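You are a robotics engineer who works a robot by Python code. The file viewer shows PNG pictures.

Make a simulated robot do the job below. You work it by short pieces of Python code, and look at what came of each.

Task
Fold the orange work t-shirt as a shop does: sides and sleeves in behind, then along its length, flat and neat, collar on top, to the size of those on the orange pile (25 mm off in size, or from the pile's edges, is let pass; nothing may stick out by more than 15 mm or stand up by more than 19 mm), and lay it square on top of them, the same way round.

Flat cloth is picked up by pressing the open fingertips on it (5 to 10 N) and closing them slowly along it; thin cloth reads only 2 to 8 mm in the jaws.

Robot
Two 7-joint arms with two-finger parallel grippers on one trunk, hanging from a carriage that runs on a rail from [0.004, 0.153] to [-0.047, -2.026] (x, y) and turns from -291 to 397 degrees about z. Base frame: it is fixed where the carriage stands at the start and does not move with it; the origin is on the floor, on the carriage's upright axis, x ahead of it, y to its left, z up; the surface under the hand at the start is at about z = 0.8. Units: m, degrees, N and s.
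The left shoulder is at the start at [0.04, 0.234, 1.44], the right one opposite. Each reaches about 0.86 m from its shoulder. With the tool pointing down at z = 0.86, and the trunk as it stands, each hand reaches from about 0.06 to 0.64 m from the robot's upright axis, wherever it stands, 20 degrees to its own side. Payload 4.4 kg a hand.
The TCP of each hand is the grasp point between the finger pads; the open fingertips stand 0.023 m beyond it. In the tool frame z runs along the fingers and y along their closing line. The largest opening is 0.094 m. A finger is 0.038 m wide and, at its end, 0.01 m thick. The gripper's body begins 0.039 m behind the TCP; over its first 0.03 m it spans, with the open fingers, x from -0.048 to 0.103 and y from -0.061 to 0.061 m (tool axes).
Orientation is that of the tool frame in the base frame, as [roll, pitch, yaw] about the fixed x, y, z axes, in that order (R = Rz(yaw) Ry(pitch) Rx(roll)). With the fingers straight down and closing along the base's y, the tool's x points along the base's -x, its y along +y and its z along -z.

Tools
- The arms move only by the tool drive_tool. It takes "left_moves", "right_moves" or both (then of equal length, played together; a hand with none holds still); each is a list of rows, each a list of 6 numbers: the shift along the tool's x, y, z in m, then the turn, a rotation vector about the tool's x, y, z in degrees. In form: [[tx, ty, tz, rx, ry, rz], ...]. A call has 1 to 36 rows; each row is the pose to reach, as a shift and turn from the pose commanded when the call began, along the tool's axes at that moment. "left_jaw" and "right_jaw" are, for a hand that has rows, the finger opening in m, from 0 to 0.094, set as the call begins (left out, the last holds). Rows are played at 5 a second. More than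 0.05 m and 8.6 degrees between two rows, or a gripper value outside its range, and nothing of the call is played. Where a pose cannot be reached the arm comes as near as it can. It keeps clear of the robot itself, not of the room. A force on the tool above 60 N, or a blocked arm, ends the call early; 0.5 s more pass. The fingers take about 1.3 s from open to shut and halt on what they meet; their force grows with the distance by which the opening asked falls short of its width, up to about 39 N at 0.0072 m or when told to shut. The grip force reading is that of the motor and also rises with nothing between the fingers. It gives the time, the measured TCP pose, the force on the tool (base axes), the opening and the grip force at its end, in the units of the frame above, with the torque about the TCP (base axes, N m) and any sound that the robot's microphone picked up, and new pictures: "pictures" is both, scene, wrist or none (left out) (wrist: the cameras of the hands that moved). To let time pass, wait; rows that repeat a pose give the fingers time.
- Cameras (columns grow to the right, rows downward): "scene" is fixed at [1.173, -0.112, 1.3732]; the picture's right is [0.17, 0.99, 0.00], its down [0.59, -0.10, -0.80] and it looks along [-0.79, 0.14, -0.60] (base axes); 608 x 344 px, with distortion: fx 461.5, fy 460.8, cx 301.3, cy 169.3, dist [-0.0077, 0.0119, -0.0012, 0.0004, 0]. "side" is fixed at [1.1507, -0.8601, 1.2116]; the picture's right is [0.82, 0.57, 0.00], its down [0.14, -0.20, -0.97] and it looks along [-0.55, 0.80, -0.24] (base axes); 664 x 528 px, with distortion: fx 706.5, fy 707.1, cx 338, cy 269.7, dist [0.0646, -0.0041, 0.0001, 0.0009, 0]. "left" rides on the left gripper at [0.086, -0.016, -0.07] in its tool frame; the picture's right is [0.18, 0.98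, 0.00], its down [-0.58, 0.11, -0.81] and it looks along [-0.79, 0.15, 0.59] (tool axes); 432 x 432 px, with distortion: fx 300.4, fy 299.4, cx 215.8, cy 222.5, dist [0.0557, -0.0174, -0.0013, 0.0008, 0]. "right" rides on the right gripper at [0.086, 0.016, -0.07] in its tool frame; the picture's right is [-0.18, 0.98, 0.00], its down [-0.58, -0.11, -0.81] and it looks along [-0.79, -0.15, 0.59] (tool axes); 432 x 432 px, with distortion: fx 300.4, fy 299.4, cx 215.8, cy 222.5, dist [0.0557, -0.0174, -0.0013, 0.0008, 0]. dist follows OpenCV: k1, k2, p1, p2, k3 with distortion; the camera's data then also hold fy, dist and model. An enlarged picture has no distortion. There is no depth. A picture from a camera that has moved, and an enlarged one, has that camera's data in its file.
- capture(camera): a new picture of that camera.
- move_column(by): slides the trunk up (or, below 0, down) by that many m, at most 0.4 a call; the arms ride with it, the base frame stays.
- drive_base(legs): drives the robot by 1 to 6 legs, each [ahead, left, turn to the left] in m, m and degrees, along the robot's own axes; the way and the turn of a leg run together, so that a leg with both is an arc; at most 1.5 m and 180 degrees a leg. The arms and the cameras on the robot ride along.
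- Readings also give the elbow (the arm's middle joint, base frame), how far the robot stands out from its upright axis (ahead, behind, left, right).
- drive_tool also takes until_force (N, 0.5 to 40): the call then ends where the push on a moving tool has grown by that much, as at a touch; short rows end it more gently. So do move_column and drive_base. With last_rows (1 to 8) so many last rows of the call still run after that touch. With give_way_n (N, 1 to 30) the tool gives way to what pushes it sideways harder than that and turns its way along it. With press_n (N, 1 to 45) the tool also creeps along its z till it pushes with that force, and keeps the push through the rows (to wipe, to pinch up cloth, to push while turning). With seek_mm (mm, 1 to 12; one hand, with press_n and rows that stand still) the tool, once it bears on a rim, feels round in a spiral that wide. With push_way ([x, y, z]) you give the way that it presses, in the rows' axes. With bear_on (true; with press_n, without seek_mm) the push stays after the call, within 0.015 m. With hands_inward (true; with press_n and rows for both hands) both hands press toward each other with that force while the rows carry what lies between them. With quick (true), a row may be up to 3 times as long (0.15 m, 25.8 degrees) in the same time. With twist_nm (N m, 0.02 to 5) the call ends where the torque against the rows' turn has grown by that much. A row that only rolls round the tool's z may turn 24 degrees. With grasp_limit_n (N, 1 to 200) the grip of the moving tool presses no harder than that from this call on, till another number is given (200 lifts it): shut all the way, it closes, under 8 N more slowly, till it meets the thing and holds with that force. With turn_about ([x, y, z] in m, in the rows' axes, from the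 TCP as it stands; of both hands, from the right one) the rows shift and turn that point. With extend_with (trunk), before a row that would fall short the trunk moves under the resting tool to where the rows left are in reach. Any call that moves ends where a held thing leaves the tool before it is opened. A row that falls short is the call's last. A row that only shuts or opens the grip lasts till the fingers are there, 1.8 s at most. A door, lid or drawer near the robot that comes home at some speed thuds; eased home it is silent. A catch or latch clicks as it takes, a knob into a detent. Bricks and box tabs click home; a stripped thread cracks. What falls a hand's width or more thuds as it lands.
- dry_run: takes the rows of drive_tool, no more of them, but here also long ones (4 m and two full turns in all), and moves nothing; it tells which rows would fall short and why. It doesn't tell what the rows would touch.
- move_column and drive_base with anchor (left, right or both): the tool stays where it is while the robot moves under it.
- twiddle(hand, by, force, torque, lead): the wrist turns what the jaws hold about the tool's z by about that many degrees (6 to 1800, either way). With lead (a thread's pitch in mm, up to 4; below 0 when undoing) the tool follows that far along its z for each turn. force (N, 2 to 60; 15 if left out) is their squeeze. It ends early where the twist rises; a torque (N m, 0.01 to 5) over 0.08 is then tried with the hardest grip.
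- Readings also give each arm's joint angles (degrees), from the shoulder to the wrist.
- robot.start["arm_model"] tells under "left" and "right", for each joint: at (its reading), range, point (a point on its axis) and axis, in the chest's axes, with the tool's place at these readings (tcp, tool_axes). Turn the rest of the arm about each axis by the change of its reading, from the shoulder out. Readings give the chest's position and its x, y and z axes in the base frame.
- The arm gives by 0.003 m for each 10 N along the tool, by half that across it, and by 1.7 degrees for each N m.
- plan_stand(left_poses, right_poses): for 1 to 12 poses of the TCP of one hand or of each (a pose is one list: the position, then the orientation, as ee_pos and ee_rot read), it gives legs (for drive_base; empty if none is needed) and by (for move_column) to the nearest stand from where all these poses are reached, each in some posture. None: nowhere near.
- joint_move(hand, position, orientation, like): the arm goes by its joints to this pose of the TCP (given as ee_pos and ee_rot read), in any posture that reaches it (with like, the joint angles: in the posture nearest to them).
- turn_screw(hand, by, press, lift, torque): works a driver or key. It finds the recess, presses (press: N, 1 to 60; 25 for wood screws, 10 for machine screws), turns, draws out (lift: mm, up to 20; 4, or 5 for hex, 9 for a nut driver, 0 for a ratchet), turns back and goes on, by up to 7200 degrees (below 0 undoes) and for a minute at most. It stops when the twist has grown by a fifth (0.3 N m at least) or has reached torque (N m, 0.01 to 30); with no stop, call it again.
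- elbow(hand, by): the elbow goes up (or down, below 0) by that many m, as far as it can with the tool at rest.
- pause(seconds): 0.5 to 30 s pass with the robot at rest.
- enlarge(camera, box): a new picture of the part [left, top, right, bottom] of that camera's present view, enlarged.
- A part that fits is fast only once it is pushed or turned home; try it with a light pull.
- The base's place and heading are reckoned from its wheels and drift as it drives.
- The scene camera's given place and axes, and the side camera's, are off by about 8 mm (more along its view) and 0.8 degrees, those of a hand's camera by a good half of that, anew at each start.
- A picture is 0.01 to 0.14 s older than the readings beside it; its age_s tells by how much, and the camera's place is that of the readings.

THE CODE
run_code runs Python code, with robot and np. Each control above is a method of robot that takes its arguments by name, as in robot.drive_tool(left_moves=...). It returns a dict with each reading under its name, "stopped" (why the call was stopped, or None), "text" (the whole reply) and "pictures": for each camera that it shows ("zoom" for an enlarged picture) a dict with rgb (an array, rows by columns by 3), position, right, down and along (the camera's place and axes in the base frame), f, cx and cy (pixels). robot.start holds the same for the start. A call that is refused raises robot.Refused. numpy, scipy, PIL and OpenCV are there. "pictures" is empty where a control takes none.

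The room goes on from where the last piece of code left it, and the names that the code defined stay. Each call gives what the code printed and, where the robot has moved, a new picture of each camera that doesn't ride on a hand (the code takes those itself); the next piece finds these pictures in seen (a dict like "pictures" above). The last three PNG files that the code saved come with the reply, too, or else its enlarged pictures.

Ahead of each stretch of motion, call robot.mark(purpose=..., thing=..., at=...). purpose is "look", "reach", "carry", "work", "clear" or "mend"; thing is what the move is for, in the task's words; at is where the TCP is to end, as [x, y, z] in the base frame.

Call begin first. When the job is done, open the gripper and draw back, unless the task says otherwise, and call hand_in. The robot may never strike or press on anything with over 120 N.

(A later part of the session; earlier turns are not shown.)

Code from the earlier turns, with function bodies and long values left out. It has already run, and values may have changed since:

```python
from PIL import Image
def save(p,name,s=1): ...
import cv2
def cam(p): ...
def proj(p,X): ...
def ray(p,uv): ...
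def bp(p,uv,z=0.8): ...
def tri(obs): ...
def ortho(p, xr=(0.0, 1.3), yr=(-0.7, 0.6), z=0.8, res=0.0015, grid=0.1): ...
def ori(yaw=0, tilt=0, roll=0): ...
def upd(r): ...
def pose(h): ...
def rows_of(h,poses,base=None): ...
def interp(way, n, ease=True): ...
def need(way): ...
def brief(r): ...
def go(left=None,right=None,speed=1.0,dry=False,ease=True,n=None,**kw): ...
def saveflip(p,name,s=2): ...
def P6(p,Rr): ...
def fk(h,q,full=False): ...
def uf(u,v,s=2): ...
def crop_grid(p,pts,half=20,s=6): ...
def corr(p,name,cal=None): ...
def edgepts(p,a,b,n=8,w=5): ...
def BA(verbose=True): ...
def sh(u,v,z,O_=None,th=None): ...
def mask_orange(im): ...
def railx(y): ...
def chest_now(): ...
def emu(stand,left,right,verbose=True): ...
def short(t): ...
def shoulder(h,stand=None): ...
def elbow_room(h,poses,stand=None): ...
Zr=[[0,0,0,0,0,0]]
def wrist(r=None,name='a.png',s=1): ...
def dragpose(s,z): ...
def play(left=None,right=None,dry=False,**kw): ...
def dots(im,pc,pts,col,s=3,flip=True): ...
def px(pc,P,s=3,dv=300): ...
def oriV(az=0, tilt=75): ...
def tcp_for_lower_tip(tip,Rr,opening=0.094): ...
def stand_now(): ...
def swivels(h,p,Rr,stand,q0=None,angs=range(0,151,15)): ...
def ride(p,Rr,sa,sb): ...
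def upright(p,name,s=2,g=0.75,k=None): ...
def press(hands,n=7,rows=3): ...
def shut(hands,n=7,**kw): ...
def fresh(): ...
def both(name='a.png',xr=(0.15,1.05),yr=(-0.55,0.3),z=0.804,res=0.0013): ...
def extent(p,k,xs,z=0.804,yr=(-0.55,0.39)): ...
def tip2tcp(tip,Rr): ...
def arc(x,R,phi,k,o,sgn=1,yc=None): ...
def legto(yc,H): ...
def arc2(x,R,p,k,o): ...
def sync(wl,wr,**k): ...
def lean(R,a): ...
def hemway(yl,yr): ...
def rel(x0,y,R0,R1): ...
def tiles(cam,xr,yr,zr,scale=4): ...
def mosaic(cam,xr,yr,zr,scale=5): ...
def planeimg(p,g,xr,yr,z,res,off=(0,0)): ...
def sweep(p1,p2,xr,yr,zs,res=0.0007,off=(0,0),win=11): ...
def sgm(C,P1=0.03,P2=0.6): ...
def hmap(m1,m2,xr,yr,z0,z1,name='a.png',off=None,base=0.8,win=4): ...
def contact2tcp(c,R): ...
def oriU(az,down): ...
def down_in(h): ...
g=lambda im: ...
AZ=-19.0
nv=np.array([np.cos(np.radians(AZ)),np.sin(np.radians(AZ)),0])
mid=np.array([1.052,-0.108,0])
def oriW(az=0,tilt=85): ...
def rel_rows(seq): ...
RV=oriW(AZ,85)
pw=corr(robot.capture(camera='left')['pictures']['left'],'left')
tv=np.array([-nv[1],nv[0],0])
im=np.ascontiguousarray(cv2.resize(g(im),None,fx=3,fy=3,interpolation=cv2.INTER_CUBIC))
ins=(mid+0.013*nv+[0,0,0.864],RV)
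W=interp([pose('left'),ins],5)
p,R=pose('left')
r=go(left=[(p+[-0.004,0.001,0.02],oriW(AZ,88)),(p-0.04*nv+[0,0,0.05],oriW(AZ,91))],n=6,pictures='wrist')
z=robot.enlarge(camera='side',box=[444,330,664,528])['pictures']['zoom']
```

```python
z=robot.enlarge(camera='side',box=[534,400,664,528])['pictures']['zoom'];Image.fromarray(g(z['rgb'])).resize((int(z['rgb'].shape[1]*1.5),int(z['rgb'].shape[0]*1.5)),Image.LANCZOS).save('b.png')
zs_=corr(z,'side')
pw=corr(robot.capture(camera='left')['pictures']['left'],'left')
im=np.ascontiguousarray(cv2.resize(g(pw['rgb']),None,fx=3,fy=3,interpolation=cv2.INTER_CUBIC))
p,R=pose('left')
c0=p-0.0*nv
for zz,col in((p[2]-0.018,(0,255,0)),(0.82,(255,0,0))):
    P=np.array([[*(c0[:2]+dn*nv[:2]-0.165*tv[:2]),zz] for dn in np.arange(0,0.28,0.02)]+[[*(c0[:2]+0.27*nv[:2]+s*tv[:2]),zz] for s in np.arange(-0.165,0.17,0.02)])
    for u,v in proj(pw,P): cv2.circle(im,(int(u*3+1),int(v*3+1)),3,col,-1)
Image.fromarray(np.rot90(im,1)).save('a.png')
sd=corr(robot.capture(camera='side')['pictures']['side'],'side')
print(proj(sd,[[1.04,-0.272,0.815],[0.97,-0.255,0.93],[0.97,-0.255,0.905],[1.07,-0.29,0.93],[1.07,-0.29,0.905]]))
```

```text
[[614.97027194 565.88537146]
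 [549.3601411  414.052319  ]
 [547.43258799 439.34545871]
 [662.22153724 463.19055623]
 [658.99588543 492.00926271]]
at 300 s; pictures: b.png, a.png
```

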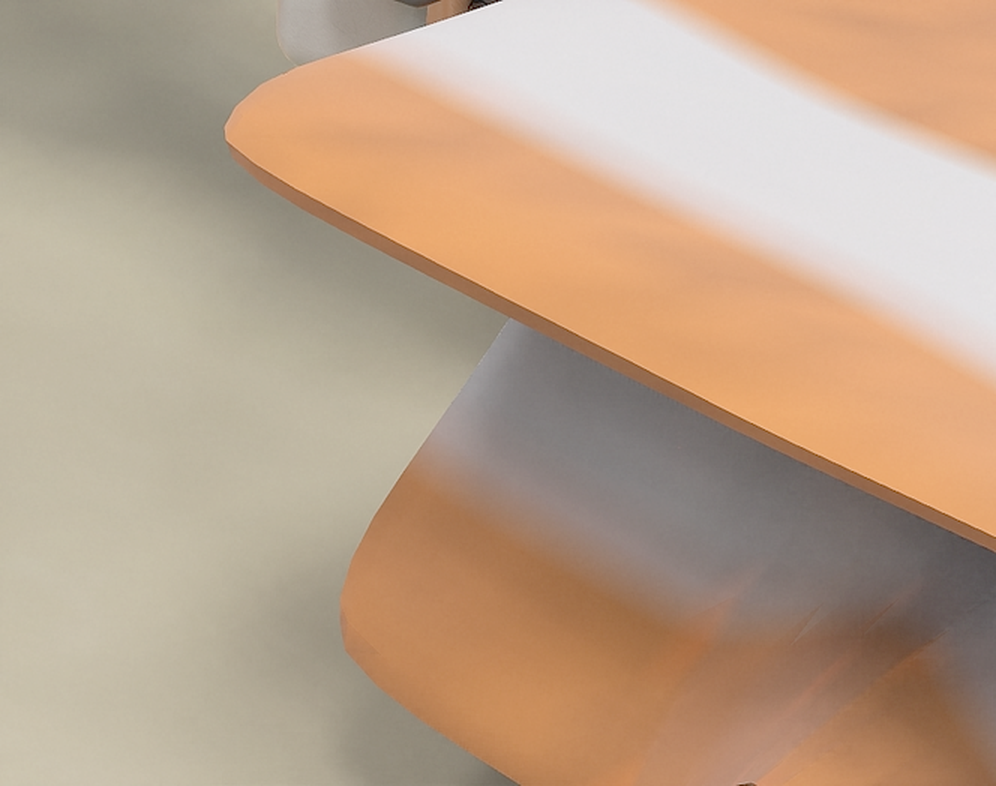

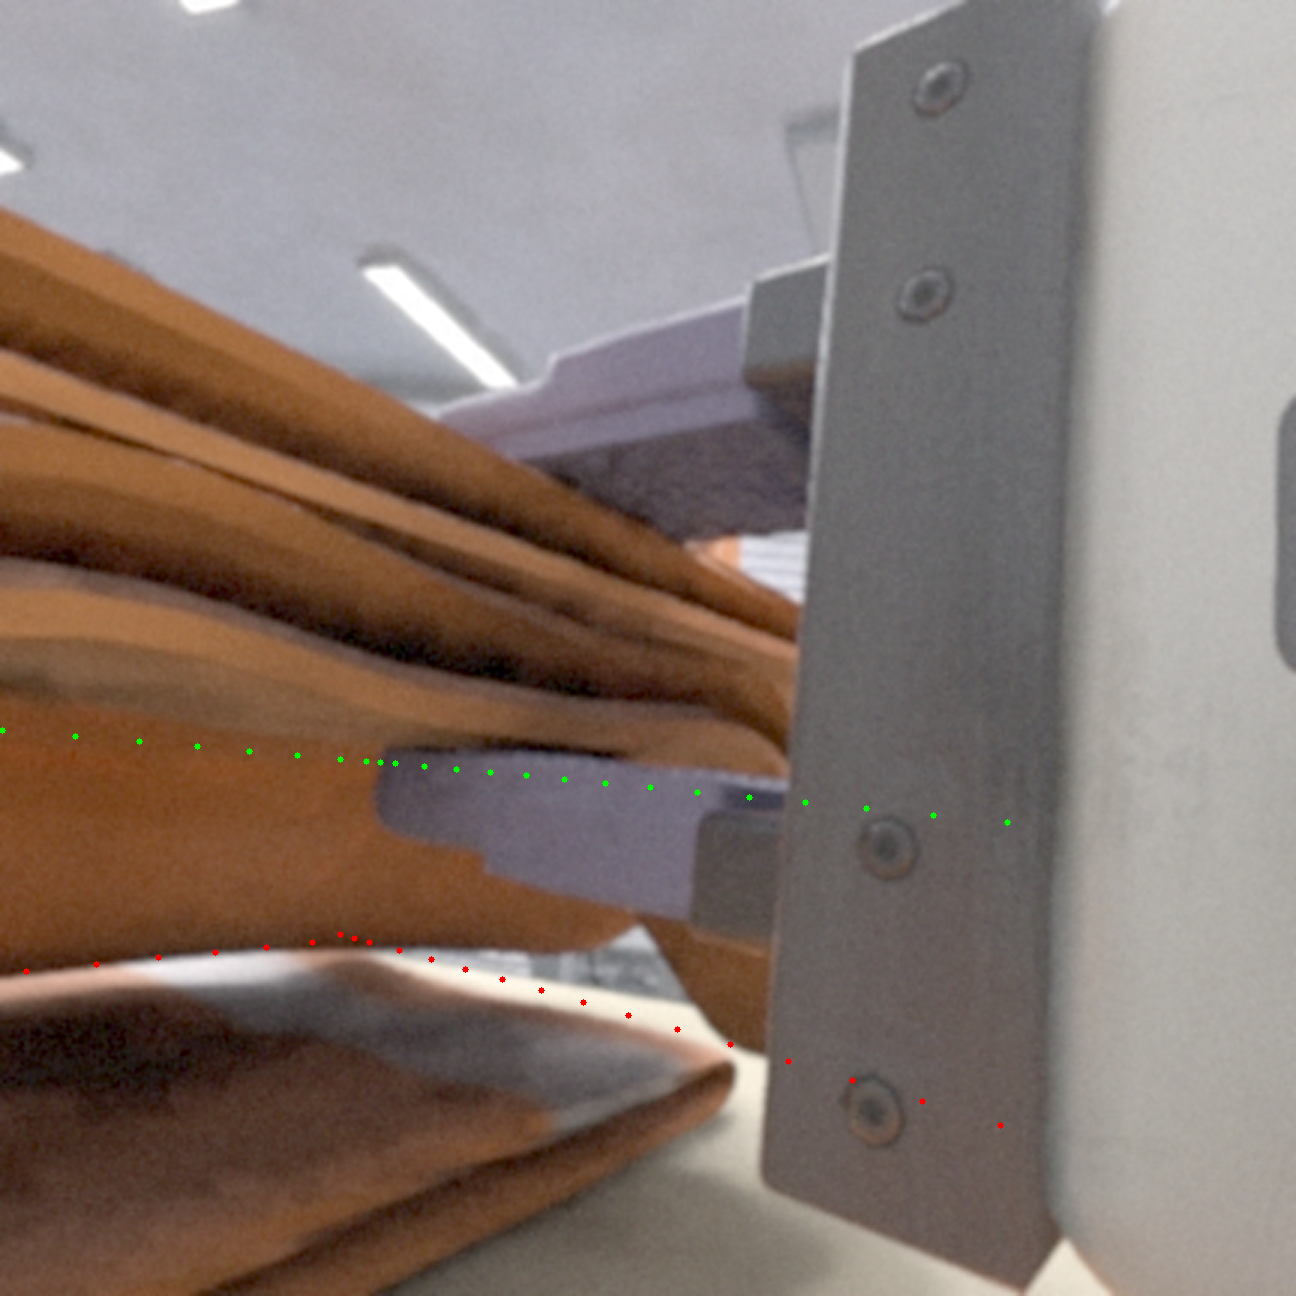

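```python
r=upd(robot.pause(seconds=1.0));brief(r);print(r['left_torque']);print(r['text'][-700:])
pw=robot.capture(camera='left')['pictures']['left']
Image.fromarray(g(np.rot90(pw['rgb'],1))).resize((864,864),Image.LANCZOS).save('a.png')
z=robot.enlarge(camera='side',box=[444,330,664,528])['pictures']['zoom'];Image.fromarray(g(z['rgb'])).save('b.png')
Image.fromarray(robot.capture(camera='right')['pictures']['right']['rgb'][::-1,::-1]).save('c.png')
```

```text
stopped: None t 303.0
left [1.026, -0.0993, 0.9127] [89.3, -0.1, 70.9] F [-2.7, -1.8, -0.8] open 0.0342 grip 38.8 q [30.2, 107.4, -99.8, 53.4, 127.3, 38.5, -68.0] elb [0.589, -0.047, 1.072]
right [-0.0603, -0.5297, 0.6844] [-180.0, -0.1, -171.2] F [0.2, -1.4, 0.2] open 0.0176 grip 0.0 q [55.6, 37.7, -80.3, 125.6, 61.1, -95.7, -5.1] elb [-0.386, -0.523, 0.83]
base [-0.0031, -0.152, -80.4] chest [-0.0033, -0.1517, 1.0037]
[0.11, 0.53, 0.04]
ft_joint angles: [30.2, 107.4, -99.8, 53.4, 127.3, 38.5, -68.0]
left_elbow: [0.589, -0.047, 1.072]
right_ee_pos: [-0.0603, -0.5297, 0.6844]
right_ee_rot: [-180.0, -0.1, -171.2]
right_ft_force: [0.2, -1.4, 0.2]
right_mean force: [0.12, -1.34, 0.23]
right_torque: [0.13, -0.01, 0.04]
right_opening: 0.0176
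right_grasp_force: 0.0
right_joint angles: [55.6, 37.7, -80.3, 125.6, 61.1, -95.7, -5.1]
right_elbow: [-0.386, -0.523, 0.83]
trunk travel left (down, up): [-0.141, 0.629]
robot x, y, heading: [-0.0031, -0.152, -80.4]
stands out: [0.41, 0.09, 1.05, 0.51]
chest position: [-0.0033, -0.1517, 1.0037]
chest axes: [[0.1646, -0.9864, 0.0], [0.9864, 0.1646, -0.0003], [0.0003, 0.0, 1.0]]
stops so far: 1
at 304 s; pictures: scene, side, a.png, b.png, c.png
```

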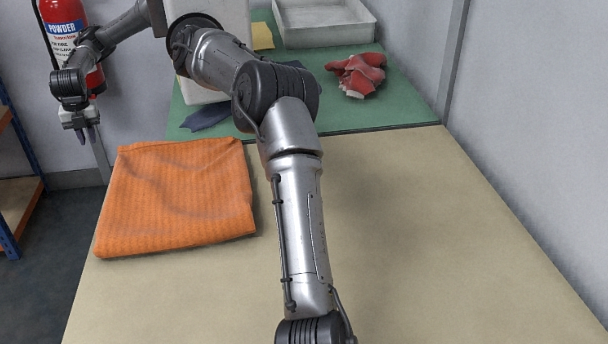

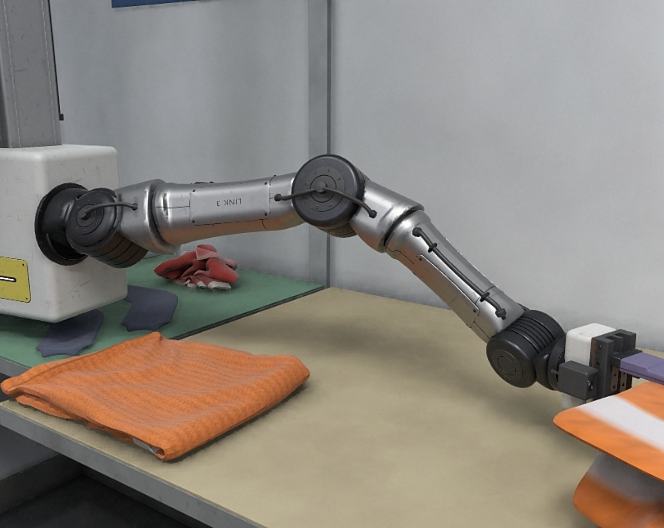

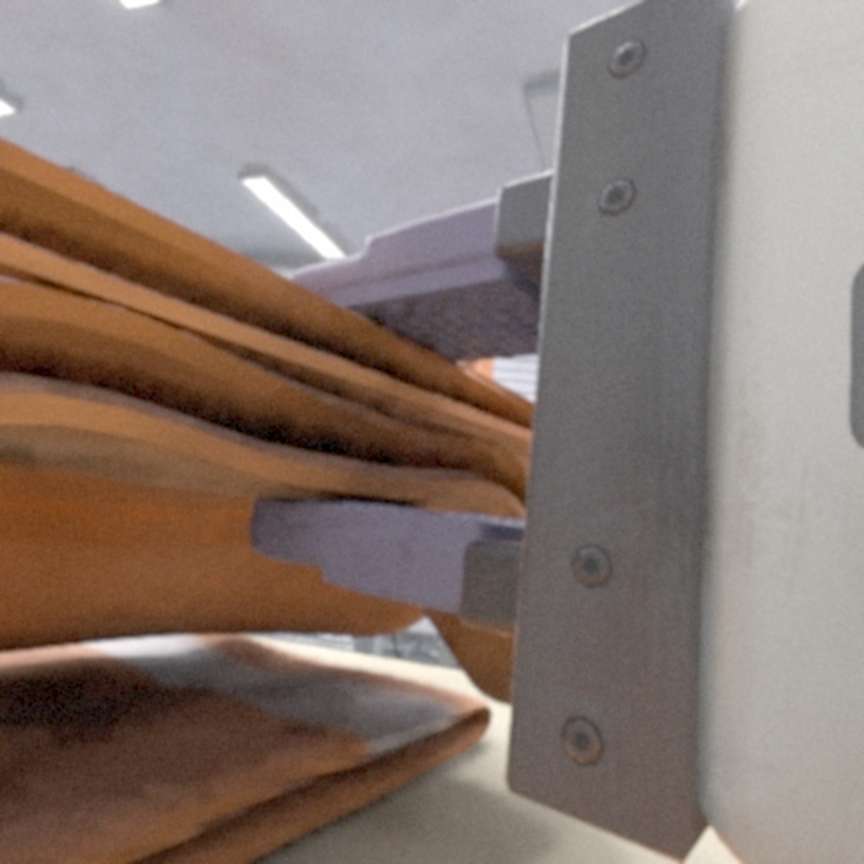

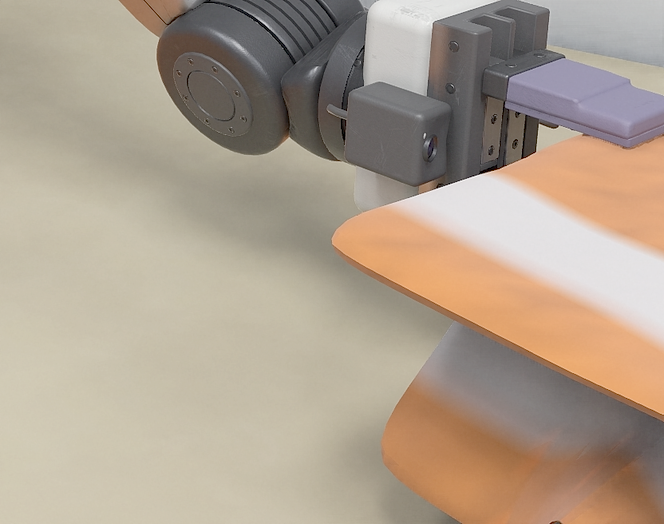

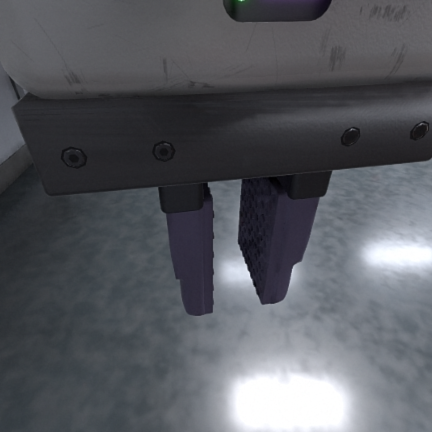

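```python
i0=g(np.rot90(pw['rgb'],1))
p,R=pose('left')
r=go(left=[(p+0.055*tv,R)],n=5,pictures='wrist');print(r['left_torque'],r.get('sound'))
i1=g(np.rot90(r['pictures']['left']['rgb'],1))
Image.fromarray(np.hstack([i0,i1])).resize((1512,756),Image.LANCZOS).save('a.png')
z=robot.enlarge(camera='side',box=[444,330,664,528])['pictures']['zoom'];Image.fromarray(g(z['rgb'])).save('b.png')
```

```text
stopped: None t 307.5
left [1.0434, -0.047, 0.9128] [89.3, 0.0, 70.8] F [-4.4, -1.7, -1.9] open 0.0342 grip 39.1 q [30.8, 101.8, -115.1, 38.8, 122.9, 41.1, -47.6] elb [0.596, -0.055, 1.039]
right [-0.0603, -0.5297, 0.6844] [-180.0, -0.1, -171.2] F [0.1, -1.4, 0.2] open 0.0176 grip 0.1 q [55.6, 37.7, -80.3, 125.6, 61.1, -95.7, -5.1] elb [-0.386, -0.523, 0.83]
base [-0.0031, -0.152, -80.4] chest [-0.0033, -0.1517, 1.0037]
[0.04, 0.33, 0.38] None
at 308 s; pictures: scene, side, a.png, b.png
```

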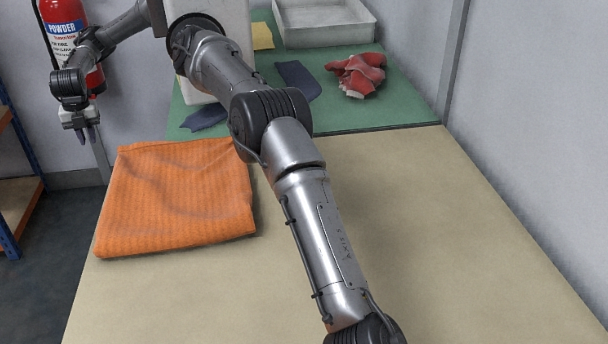

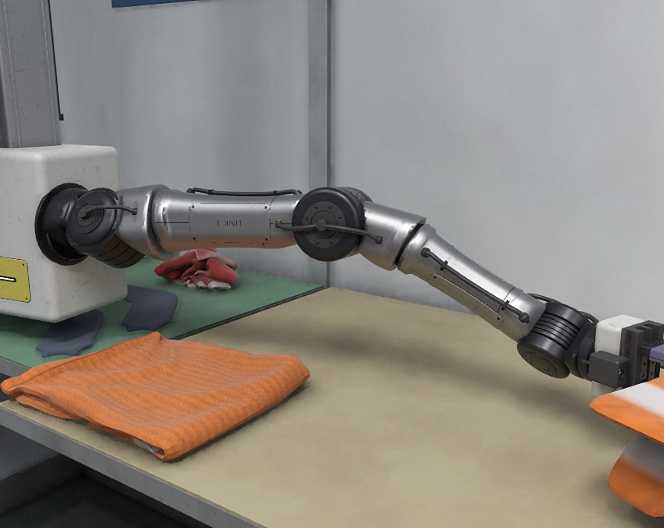

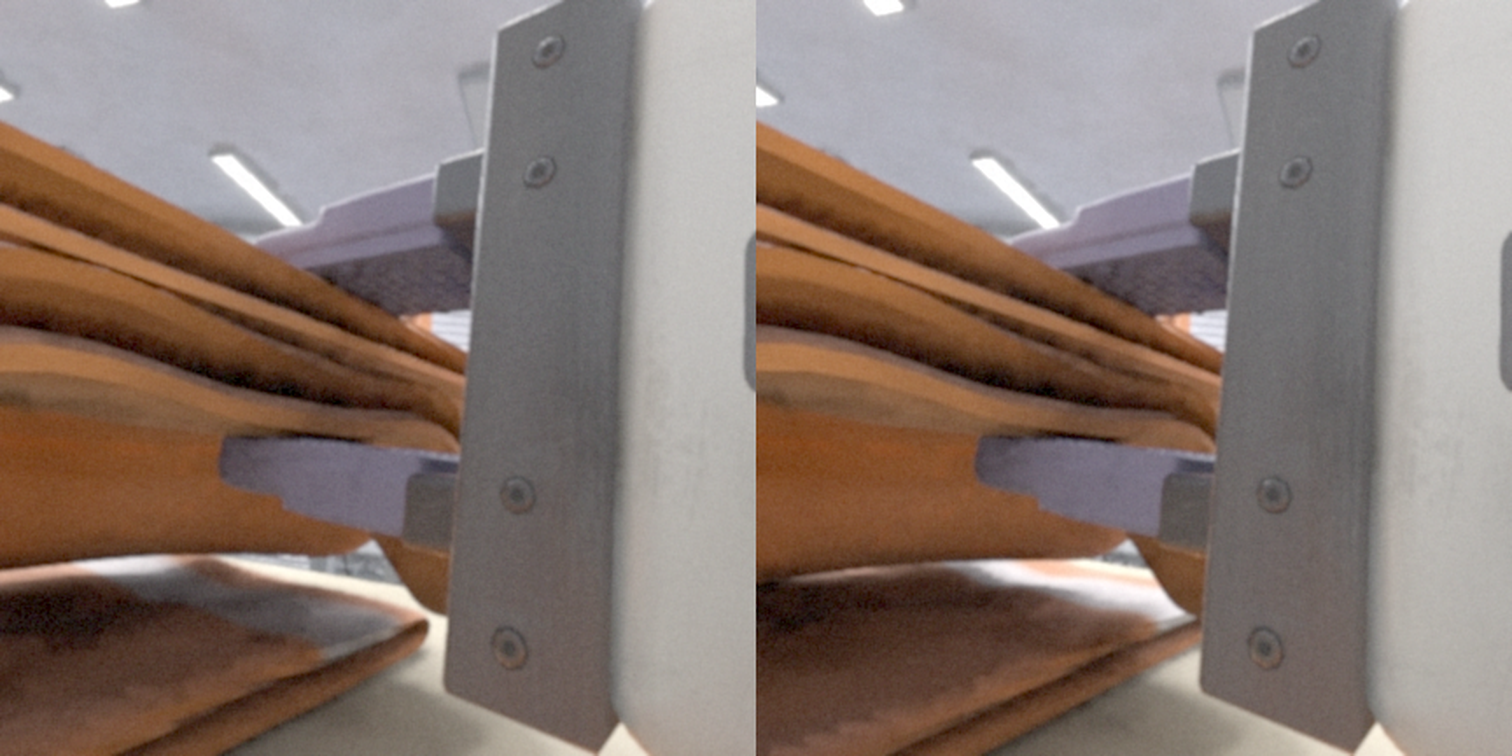

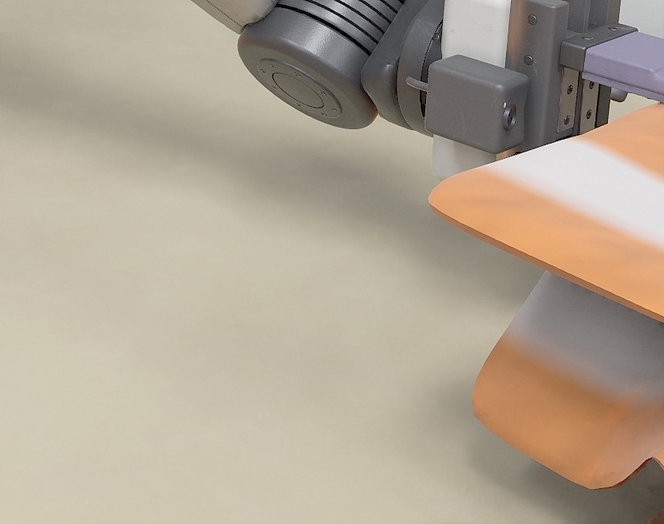

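```python
r=upd(robot.move_column(by=0.25));brief(r);print(r['left_torque'],r.get('sound'))
i0=g(np.rot90(robot.capture(camera='left')['pictures']['left']['rgb'],1))
hold=(np.array([0.74,0.0,1.08]),oriW(-10,90.5))
W=interp([pose('left'),(np.array([0.90,-0.03,1.13]),oriW(-15,90.5)),hold],12);print(elbow_room('left',W))
if play(W,dry=True):
    r=play(W,pictures='wrist');print(r['left_torque'],r.get('sound'))
    Image.fromarray(np.hstack([i0,g(np.rot90(r['pictures']['left']['rgb'],1))])).resize((1296,648),Image.LANCZOS).save('a.png')
```

```text
stopped: None t 313.9
left [1.0436, -0.048, 1.1612] [89.4, 0.0, 70.9] F [-2.4, -2.2, -1.5] open 0.0342 grip 39.0 q [31.4, 101.7, -115.1, 38.7, 122.6, 40.8, -47.9] elb [0.596, -0.055, 1.288]
right [-0.0605, -0.5301, 0.9337] [-180.0, -0.2, -171.2] F [1.2, -0.2, -0.5] open 0.0176 grip 0.1 q [55.6, 37.7, -80.3, 125.5, 61.1, -95.6, -5.2] elb [-0.386, -0.523, 1.08]
base [-0.0031, -0.152, -80.4] chest [-0.0034, -0.1517, 1.2534]
[0.05, 0.44, 0.06] None
reach max 0.667, elbow y max 0.206, z min 0.897
every row is in reach
stopped: None t 316.8
left [0.7409, 0.0007, 1.0784] [89.6, -0.1, 79.7] F [-1.9, -1.5, -2.2] open 0.0342 grip 39.3 q [33.4, 124.1, -126.0, 115.2, 140.9, 86.9, -90.1] elb [0.535, 0.019, 1.401]
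right [-0.0604, -0.5301, 0.9343] [-180.0, -0.2, -171.2] F [1.4, 1.0, -0.1] open 0.0176 grip 0.0 q [55.6, 37.7, -80.3, 125.6, 61.1, -95.7, -5.2] elb [-0.386, -0.523, 1.08]
base [-0.0031, -0.152, -80.4] chest [-0.0033, -0.1517, 1.2534]
[-0.19, 0.43, 0.09] None
at 317 s; pictures: scene, side, a.png
```

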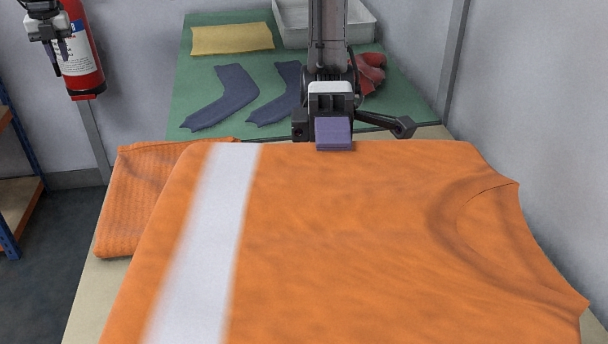

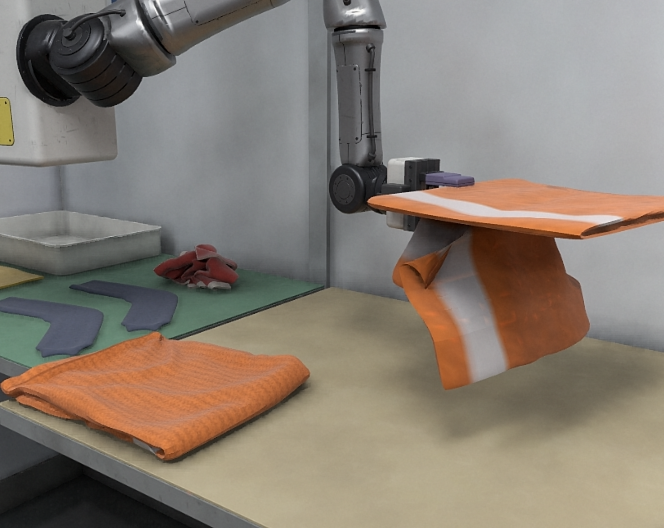

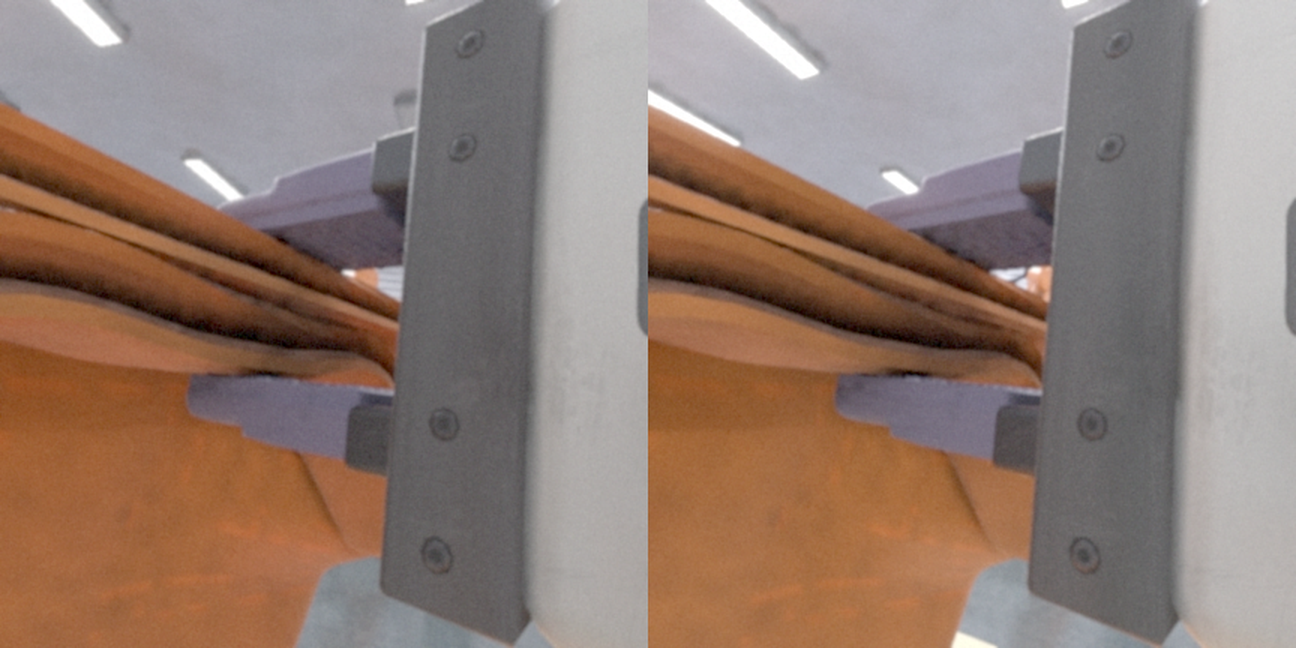

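```python
r=upd(robot.drive_base(legs=[legto(-0.30,0)],anchor='left'));brief(r);print(r['left_torque'],r.get('sound'))
F=fresh();sc=corr(F['scene'],'scene');sd=corr(F['side'],'side')
p,R=pose('left')
Image.fromarray(np.hstack([ortho(c,xr=(0.65,1.1),yr=(-0.3,0.25),z=p[2]+0.018,res=0.0008,grid=0.05) for c in(sc,sd)])).save('a.png')
```

```text
stopped: None t 330.4
left [0.7415, 0.0002, 1.078] [89.6, 0.1, 79.7] F [0.4, -3.1, -0.9] open 0.0342 grip 39.4 q [60.3, 44.1, -70.0, 78.2, 144.7, 22.1, -163.7] elb [0.292, 0.174, 1.12]
right [0.3558, -0.4199, 0.9342] [180.0, -0.1, -91.0] F [0.6, -0.5, 0.2] open 0.0176 grip 0.0 q [55.6, 37.8, -80.3, 125.6, 61.1, -95.6, -5.2] elb [0.294, -0.74, 1.08]
base [-0.0047, -0.2998, -0.2] chest [-0.0073, -0.2991, 1.2538]
[0.14, 0.23, 0.38] None
at 331 s; pictures: scene, side, a.png
```

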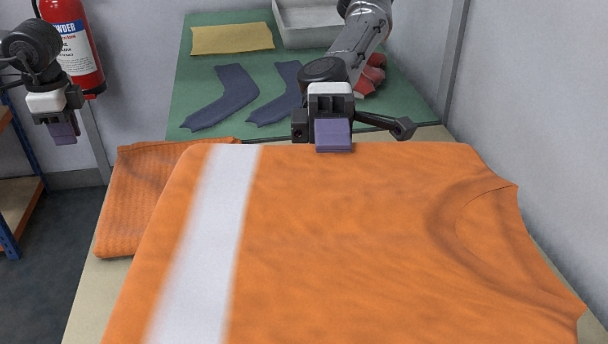

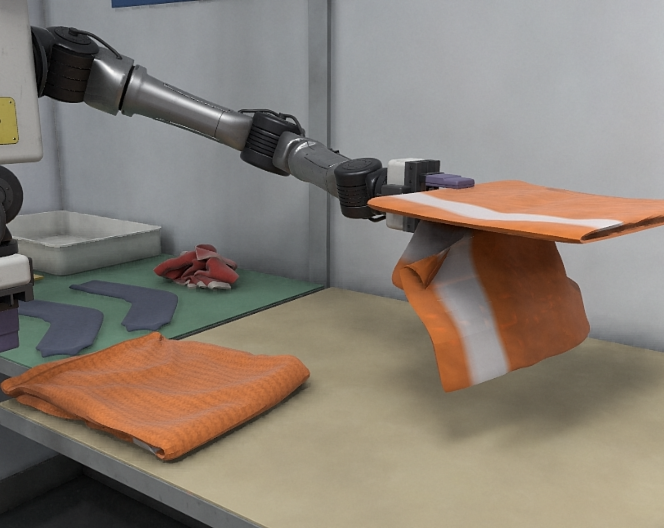

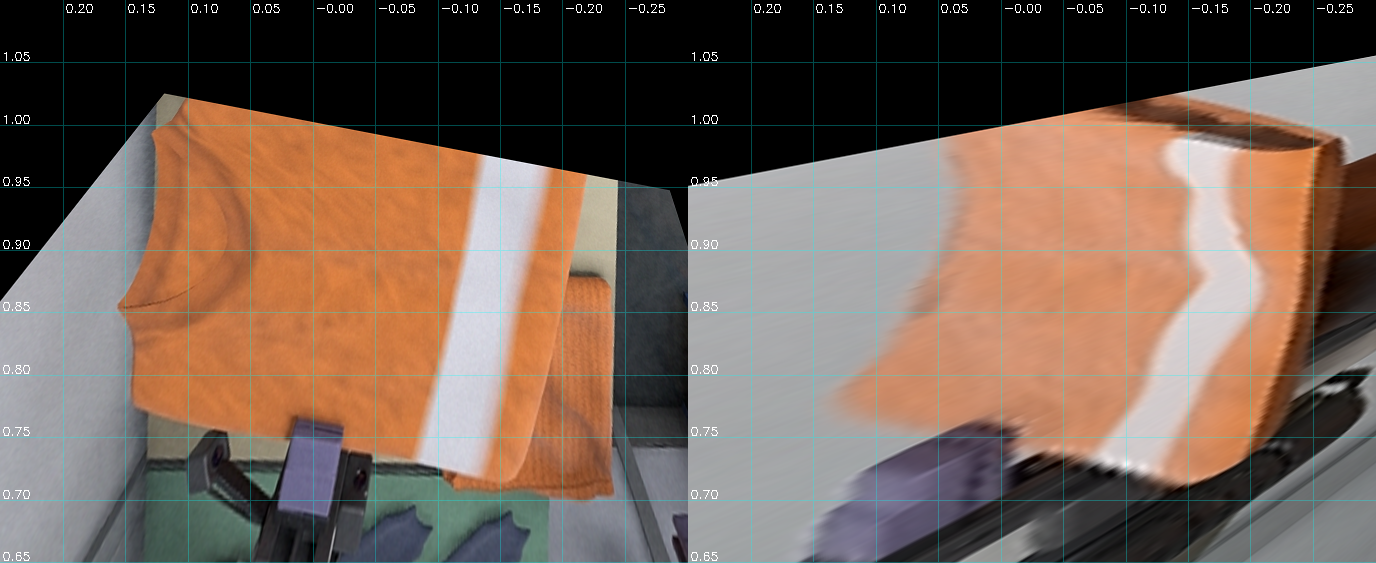

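```python
p,R=pose('left')
way=[(np.array([0.66,0.085,1.055]),oriW(-3,90)),(np.array([0.52,0.107,0.965]),oriW(0,89)),(np.array([0.385,0.107,0.888]),oriW(0,86)),(np.array([0.345,0.107,0.8665]),oriW(0,82))]
W=interp([(p,R)]+way,18);print(elbow_room('left',W))
def lowtip2tcp(t,Rq,op=0.094):
    y=Rq.apply([0,1,0]);s=-1 if y[2]>0 else 1
    return (np.array(t,float)-Rq.apply([0,s*(op/2+0.01),0.023]),Rq)
out=[lowtip2tcp([0.352,0.107,0.804],oriW(0,68)),lowtip2tcp([0.315,0.107,0.806],oriW(0,62)),lowtip2tcp([0.30,0.09,0.90],oriW(0,50))]
print([np.round(o[0],3) for o in out],elbow_room('left',out))
play(W+out,dry=True)
```

```text
reach max 0.576, elbow y max 0.290, z min 0.878
[array([0.352, 0.107, 0.865]), array([0.321, 0.107, 0.867]), array([0.319, 0.09 , 0.958])] reach max 0.406, elbow y max 0.311, z min 0.881
every row is in reach
at 333 s; pictures: scene, side
```

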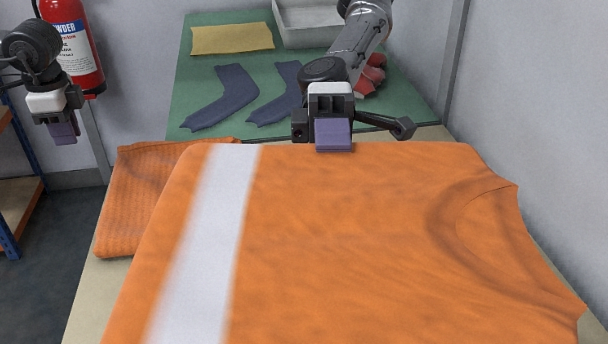

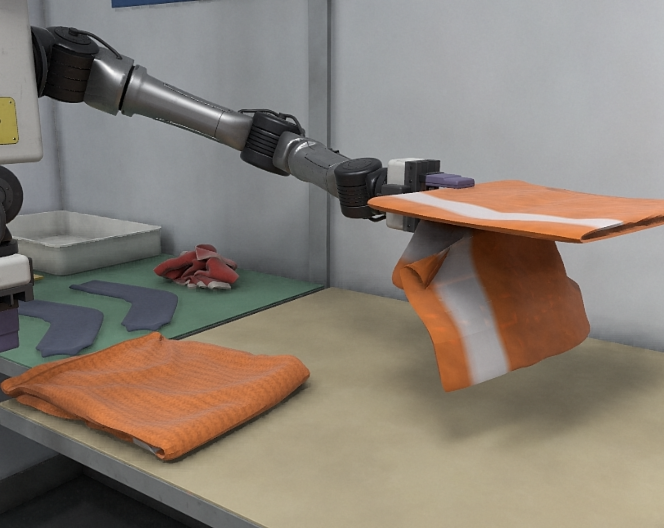

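```python
r=play(W,pictures='wrist');print(r['left_torque'],r.get('sound'))
Image.fromarray(g(np.rot90(r['pictures']['left']['rgb'],1))).resize((648,648),Image.LANCZOS).save('a.png')
z=robot.enlarge(camera='side',box=[140,220,560,460])['pictures']['zoom'];Image.fromarray(z['rgb']).resize((1328,int(1328*z['rgb'].shape[0]/z['rgb'].shape[1])),Image.LANCZOS).save('b.png')
```

```text
stopped: None t 338.8
left [0.3452, 0.1075, 0.8662] [98.4, -0.1, 89.9] F [0.0, -2.8, 1.2] open 0.0342 grip 39.1 q [22.9, 75.7, -90.7, 115.0, 110.8, 67.0, -133.6] elb [0.084, 0.29, 1.142]
right [0.356, -0.4198, 0.9342] [180.0, -0.1, -91.0] F [0.6, 0.2, -0.3] open 0.0176 grip 0.2 q [55.5, 37.8, -80.4, 125.5, 61.0, -95.5, -5.3] elb [0.293, -0.74, 1.081]
base [-0.0047, -0.2998, -0.2] chest [-0.0071, -0.299, 1.2548]
[0.29, 0.55, 0.2] None
at 339 s; pictures: scene, side, a.png, b.png
```

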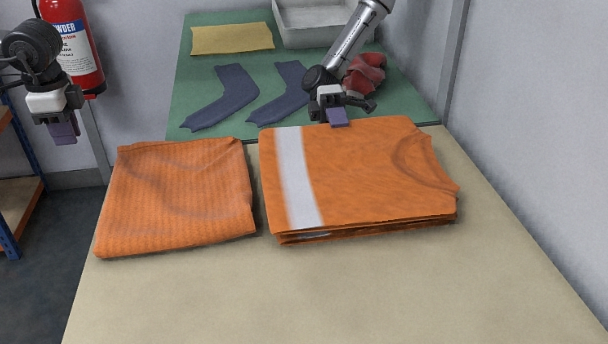

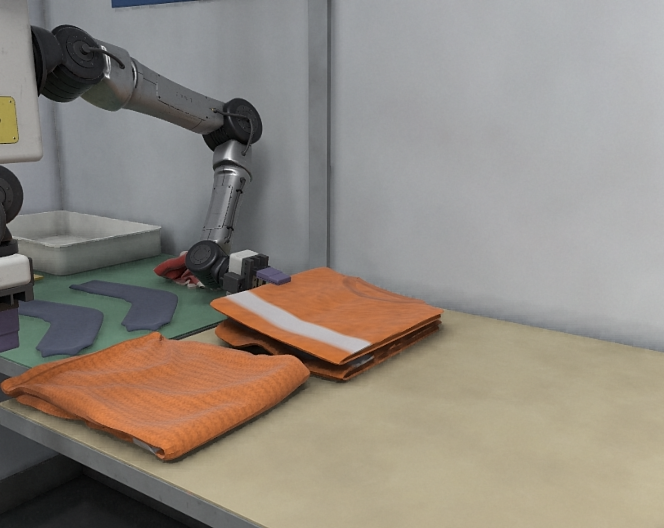

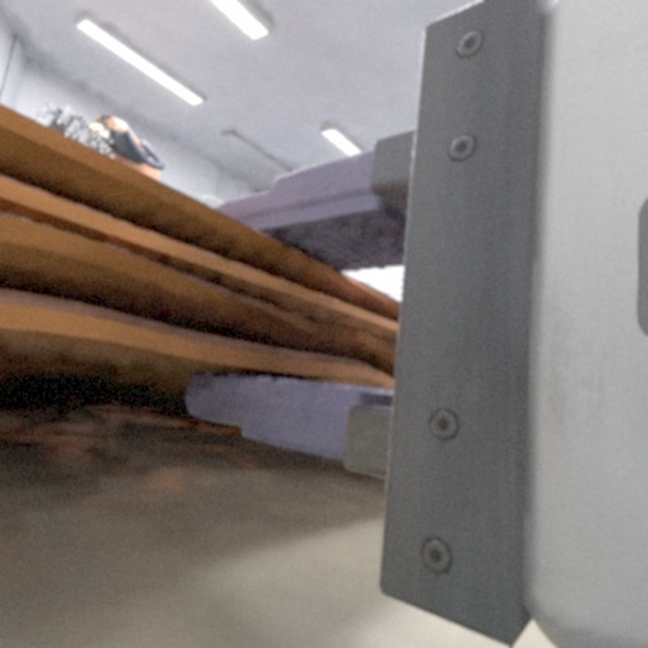

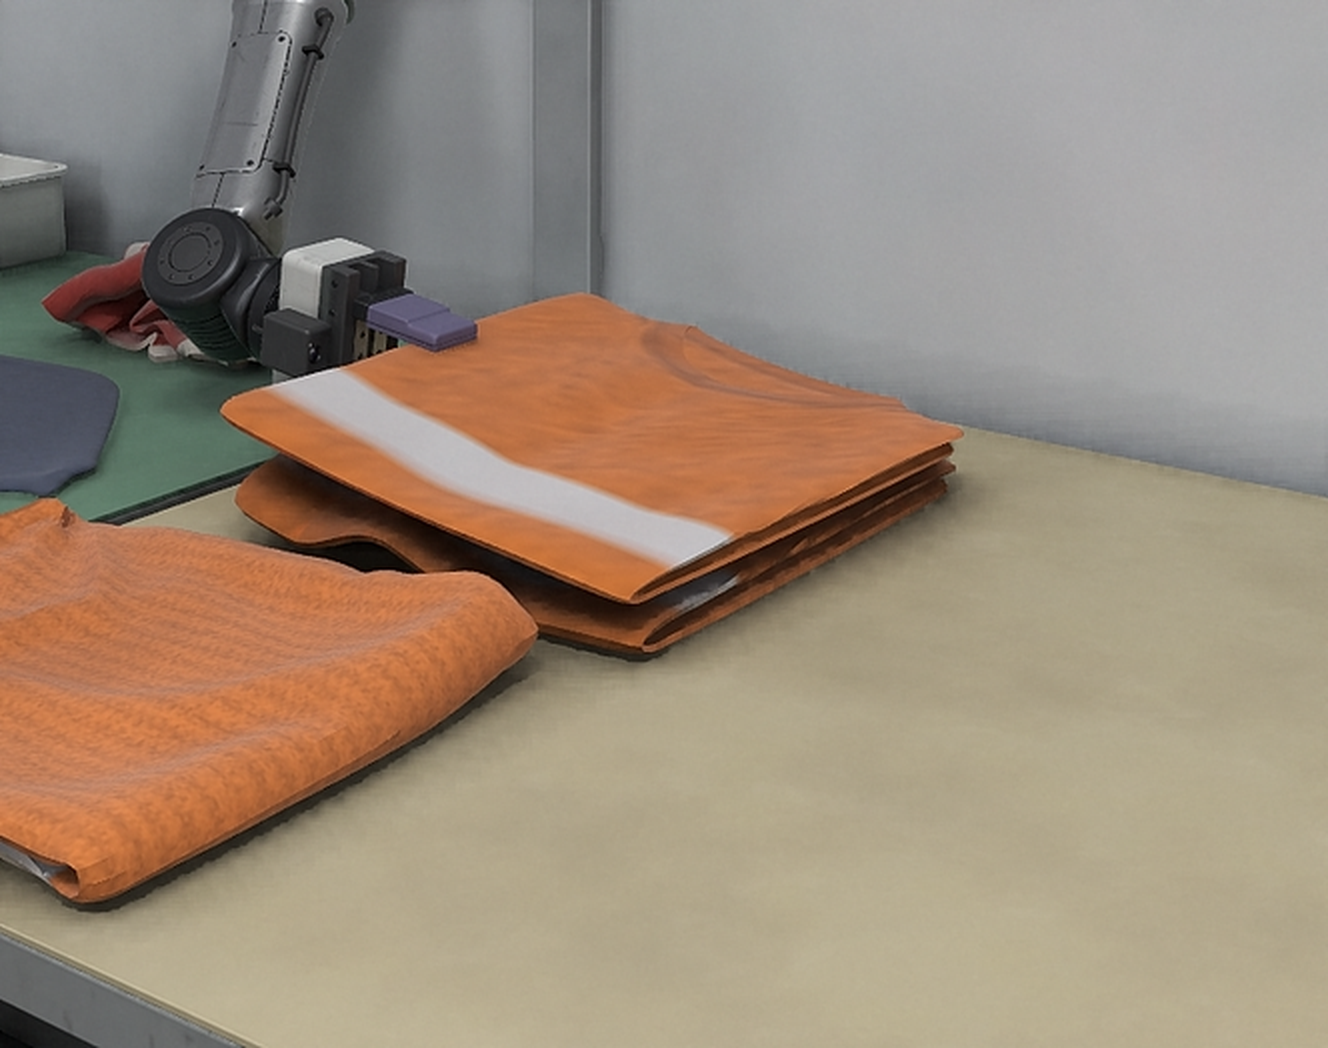

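```python
robot.mark(purpose='clear',thing='two upper shirts of the orange pile',at=[0.319,0.09,0.958])
p,R=pose('left')
W=[(p,R)]*3+interp([(p,R),lowtip2tcp([0.356,0.107,0.803],oriW(0,70))],3)+[lowtip2tcp([0.338,0.107,0.803],oriW(0,66)),lowtip2tcp([0.318,0.107,0.806],oriW(0,62))]
W+=interp([W[-1],lowtip2tcp([0.305,0.085,0.90],oriW(0,48))],4)
if play(W,dry=True):
    r=play(W,left_jaw=0.094);print(r.get('sound'))
    F=both('a.png',xr=(0.2,0.75),yr=(-0.42,0.38),z=0.837,res=0.0011)
    z=robot.enlarge(camera='side',box=[140,220,560,460])['pictures']['zoom'];Image.fromarray(z['rgb']).resize((1328,int(1328*z['rgb'].shape[0]/z['rgb'].shape[1])),Image.LANCZOS).save('b.png')
```

```text
every row is in reach
stopped: None t 344.9
left [0.3256, 0.0844, 0.9581] [131.7, 0.2, 90.3] F [1.0, -0.9, 2.5] open 0.094 grip 0.0 q [-40.4, 102.2, -14.4, 141.4, 163.7, 52.7, -157.1] elb [0.106, 0.302, 1.289]
right [0.3564, -0.42, 0.9343] [180.0, -0.2, -91.0] F [1.4, 0.3, 1.5] open 0.0176 grip 0.0 q [55.7, 37.8, -80.3, 125.6, 61.2, -95.6, -5.2] elb [0.294, -0.74, 1.08]
base [-0.0047, -0.2998, -0.2] chest [-0.007, -0.2992, 1.2534]
None
at 345 s; pictures: scene, side, a.png, b.png
```

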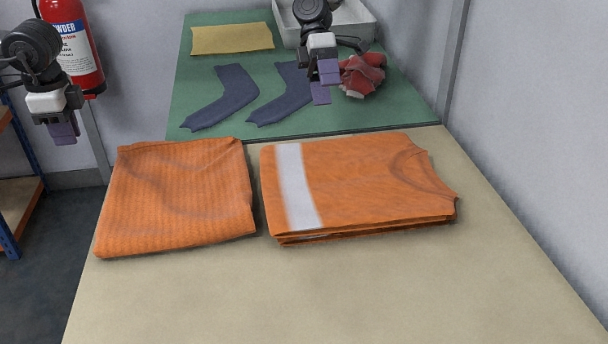

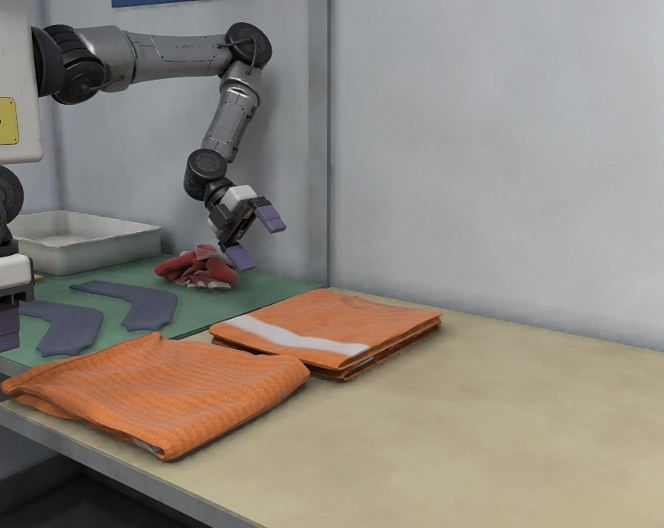

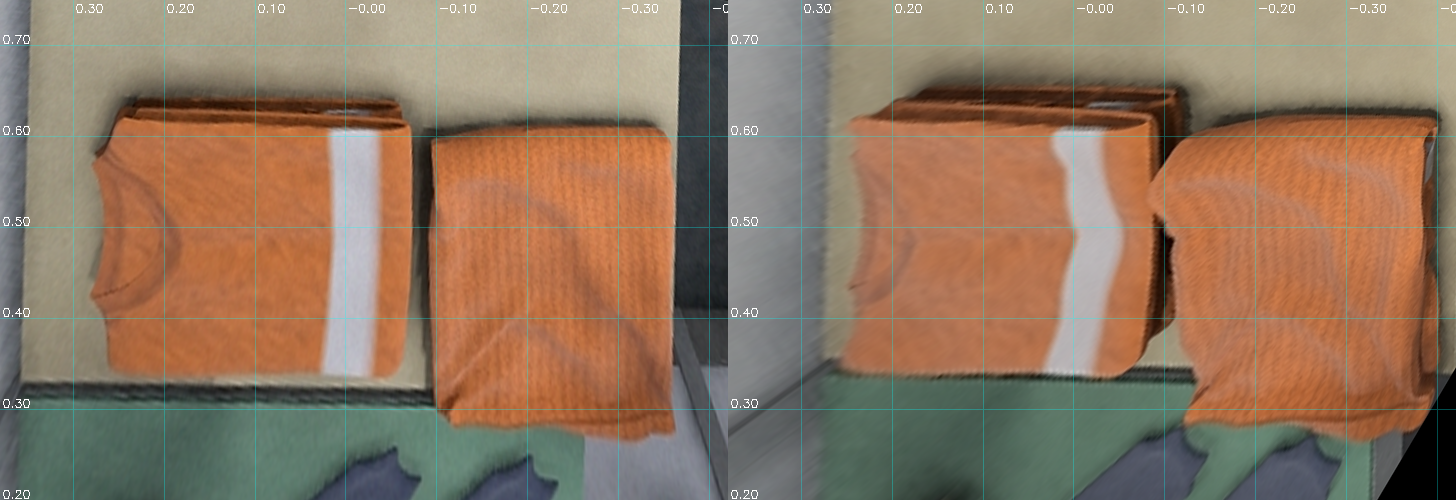

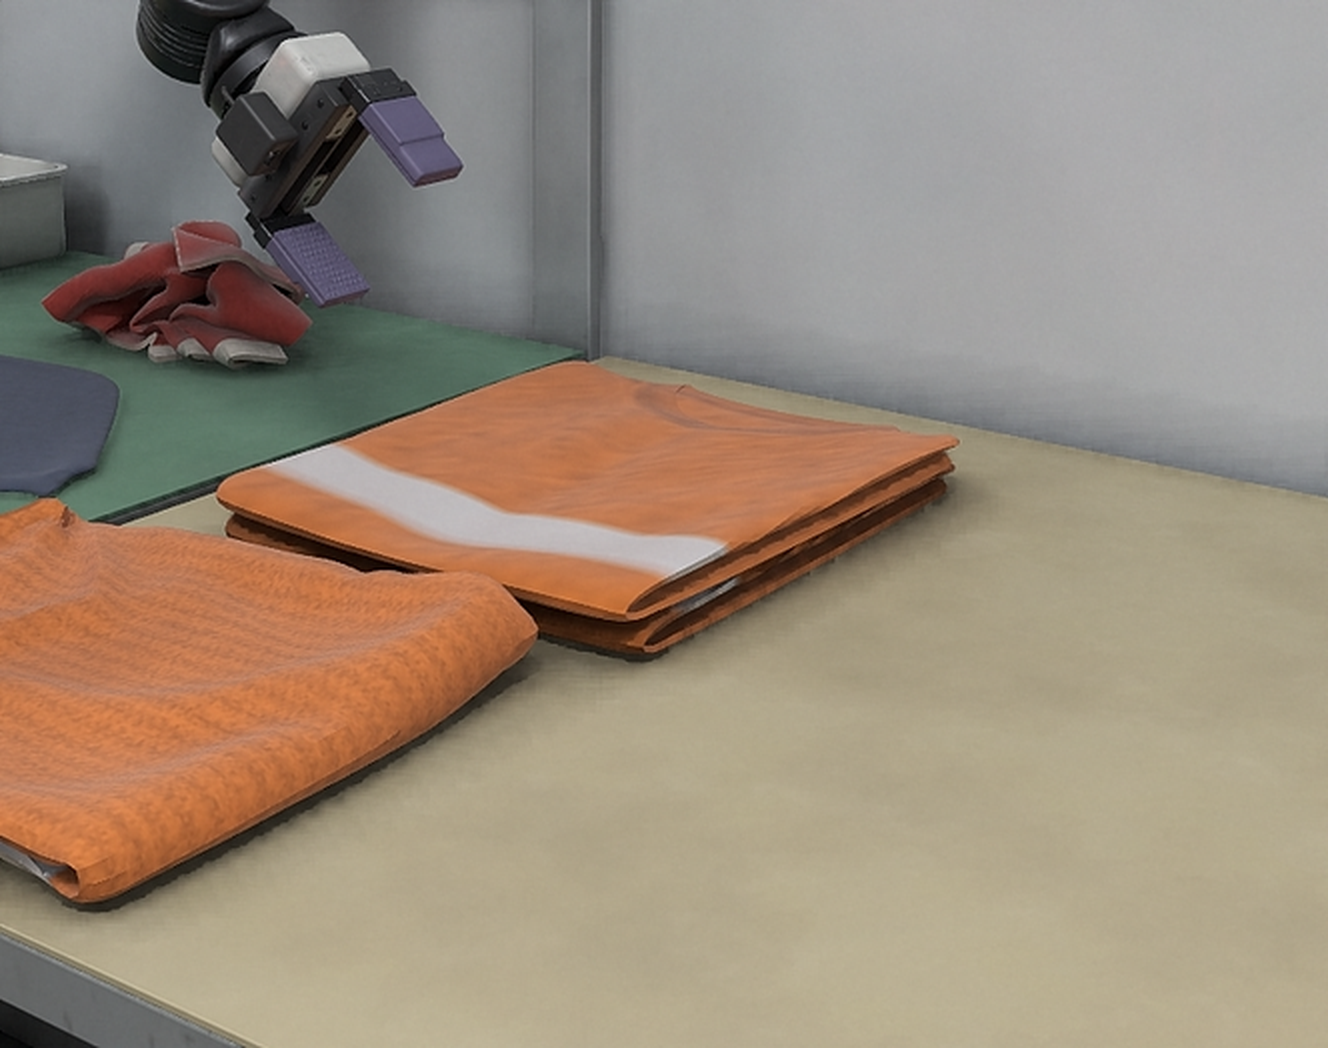

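```python
RL=ori(-90);RR=ori(90)
play([(np.array([0.45,0.0,0.98]),lean(RL,20)),(np.array([0.567,-0.137,0.92]),RL),(np.array([0.567,-0.137,0.83]),RL)],dry=True)
```

```text
left hand would fall short: row 1, 2, 3 (row 1: joint 2, 5 at its end (1 is at the shoulder); short by 0.101 m and 19.0 degrees; another posture of the arm reaches the last pose; with extend_with the robot looks for a place from which the rows are in reach)
at 345 s; pictures: scene, side
```

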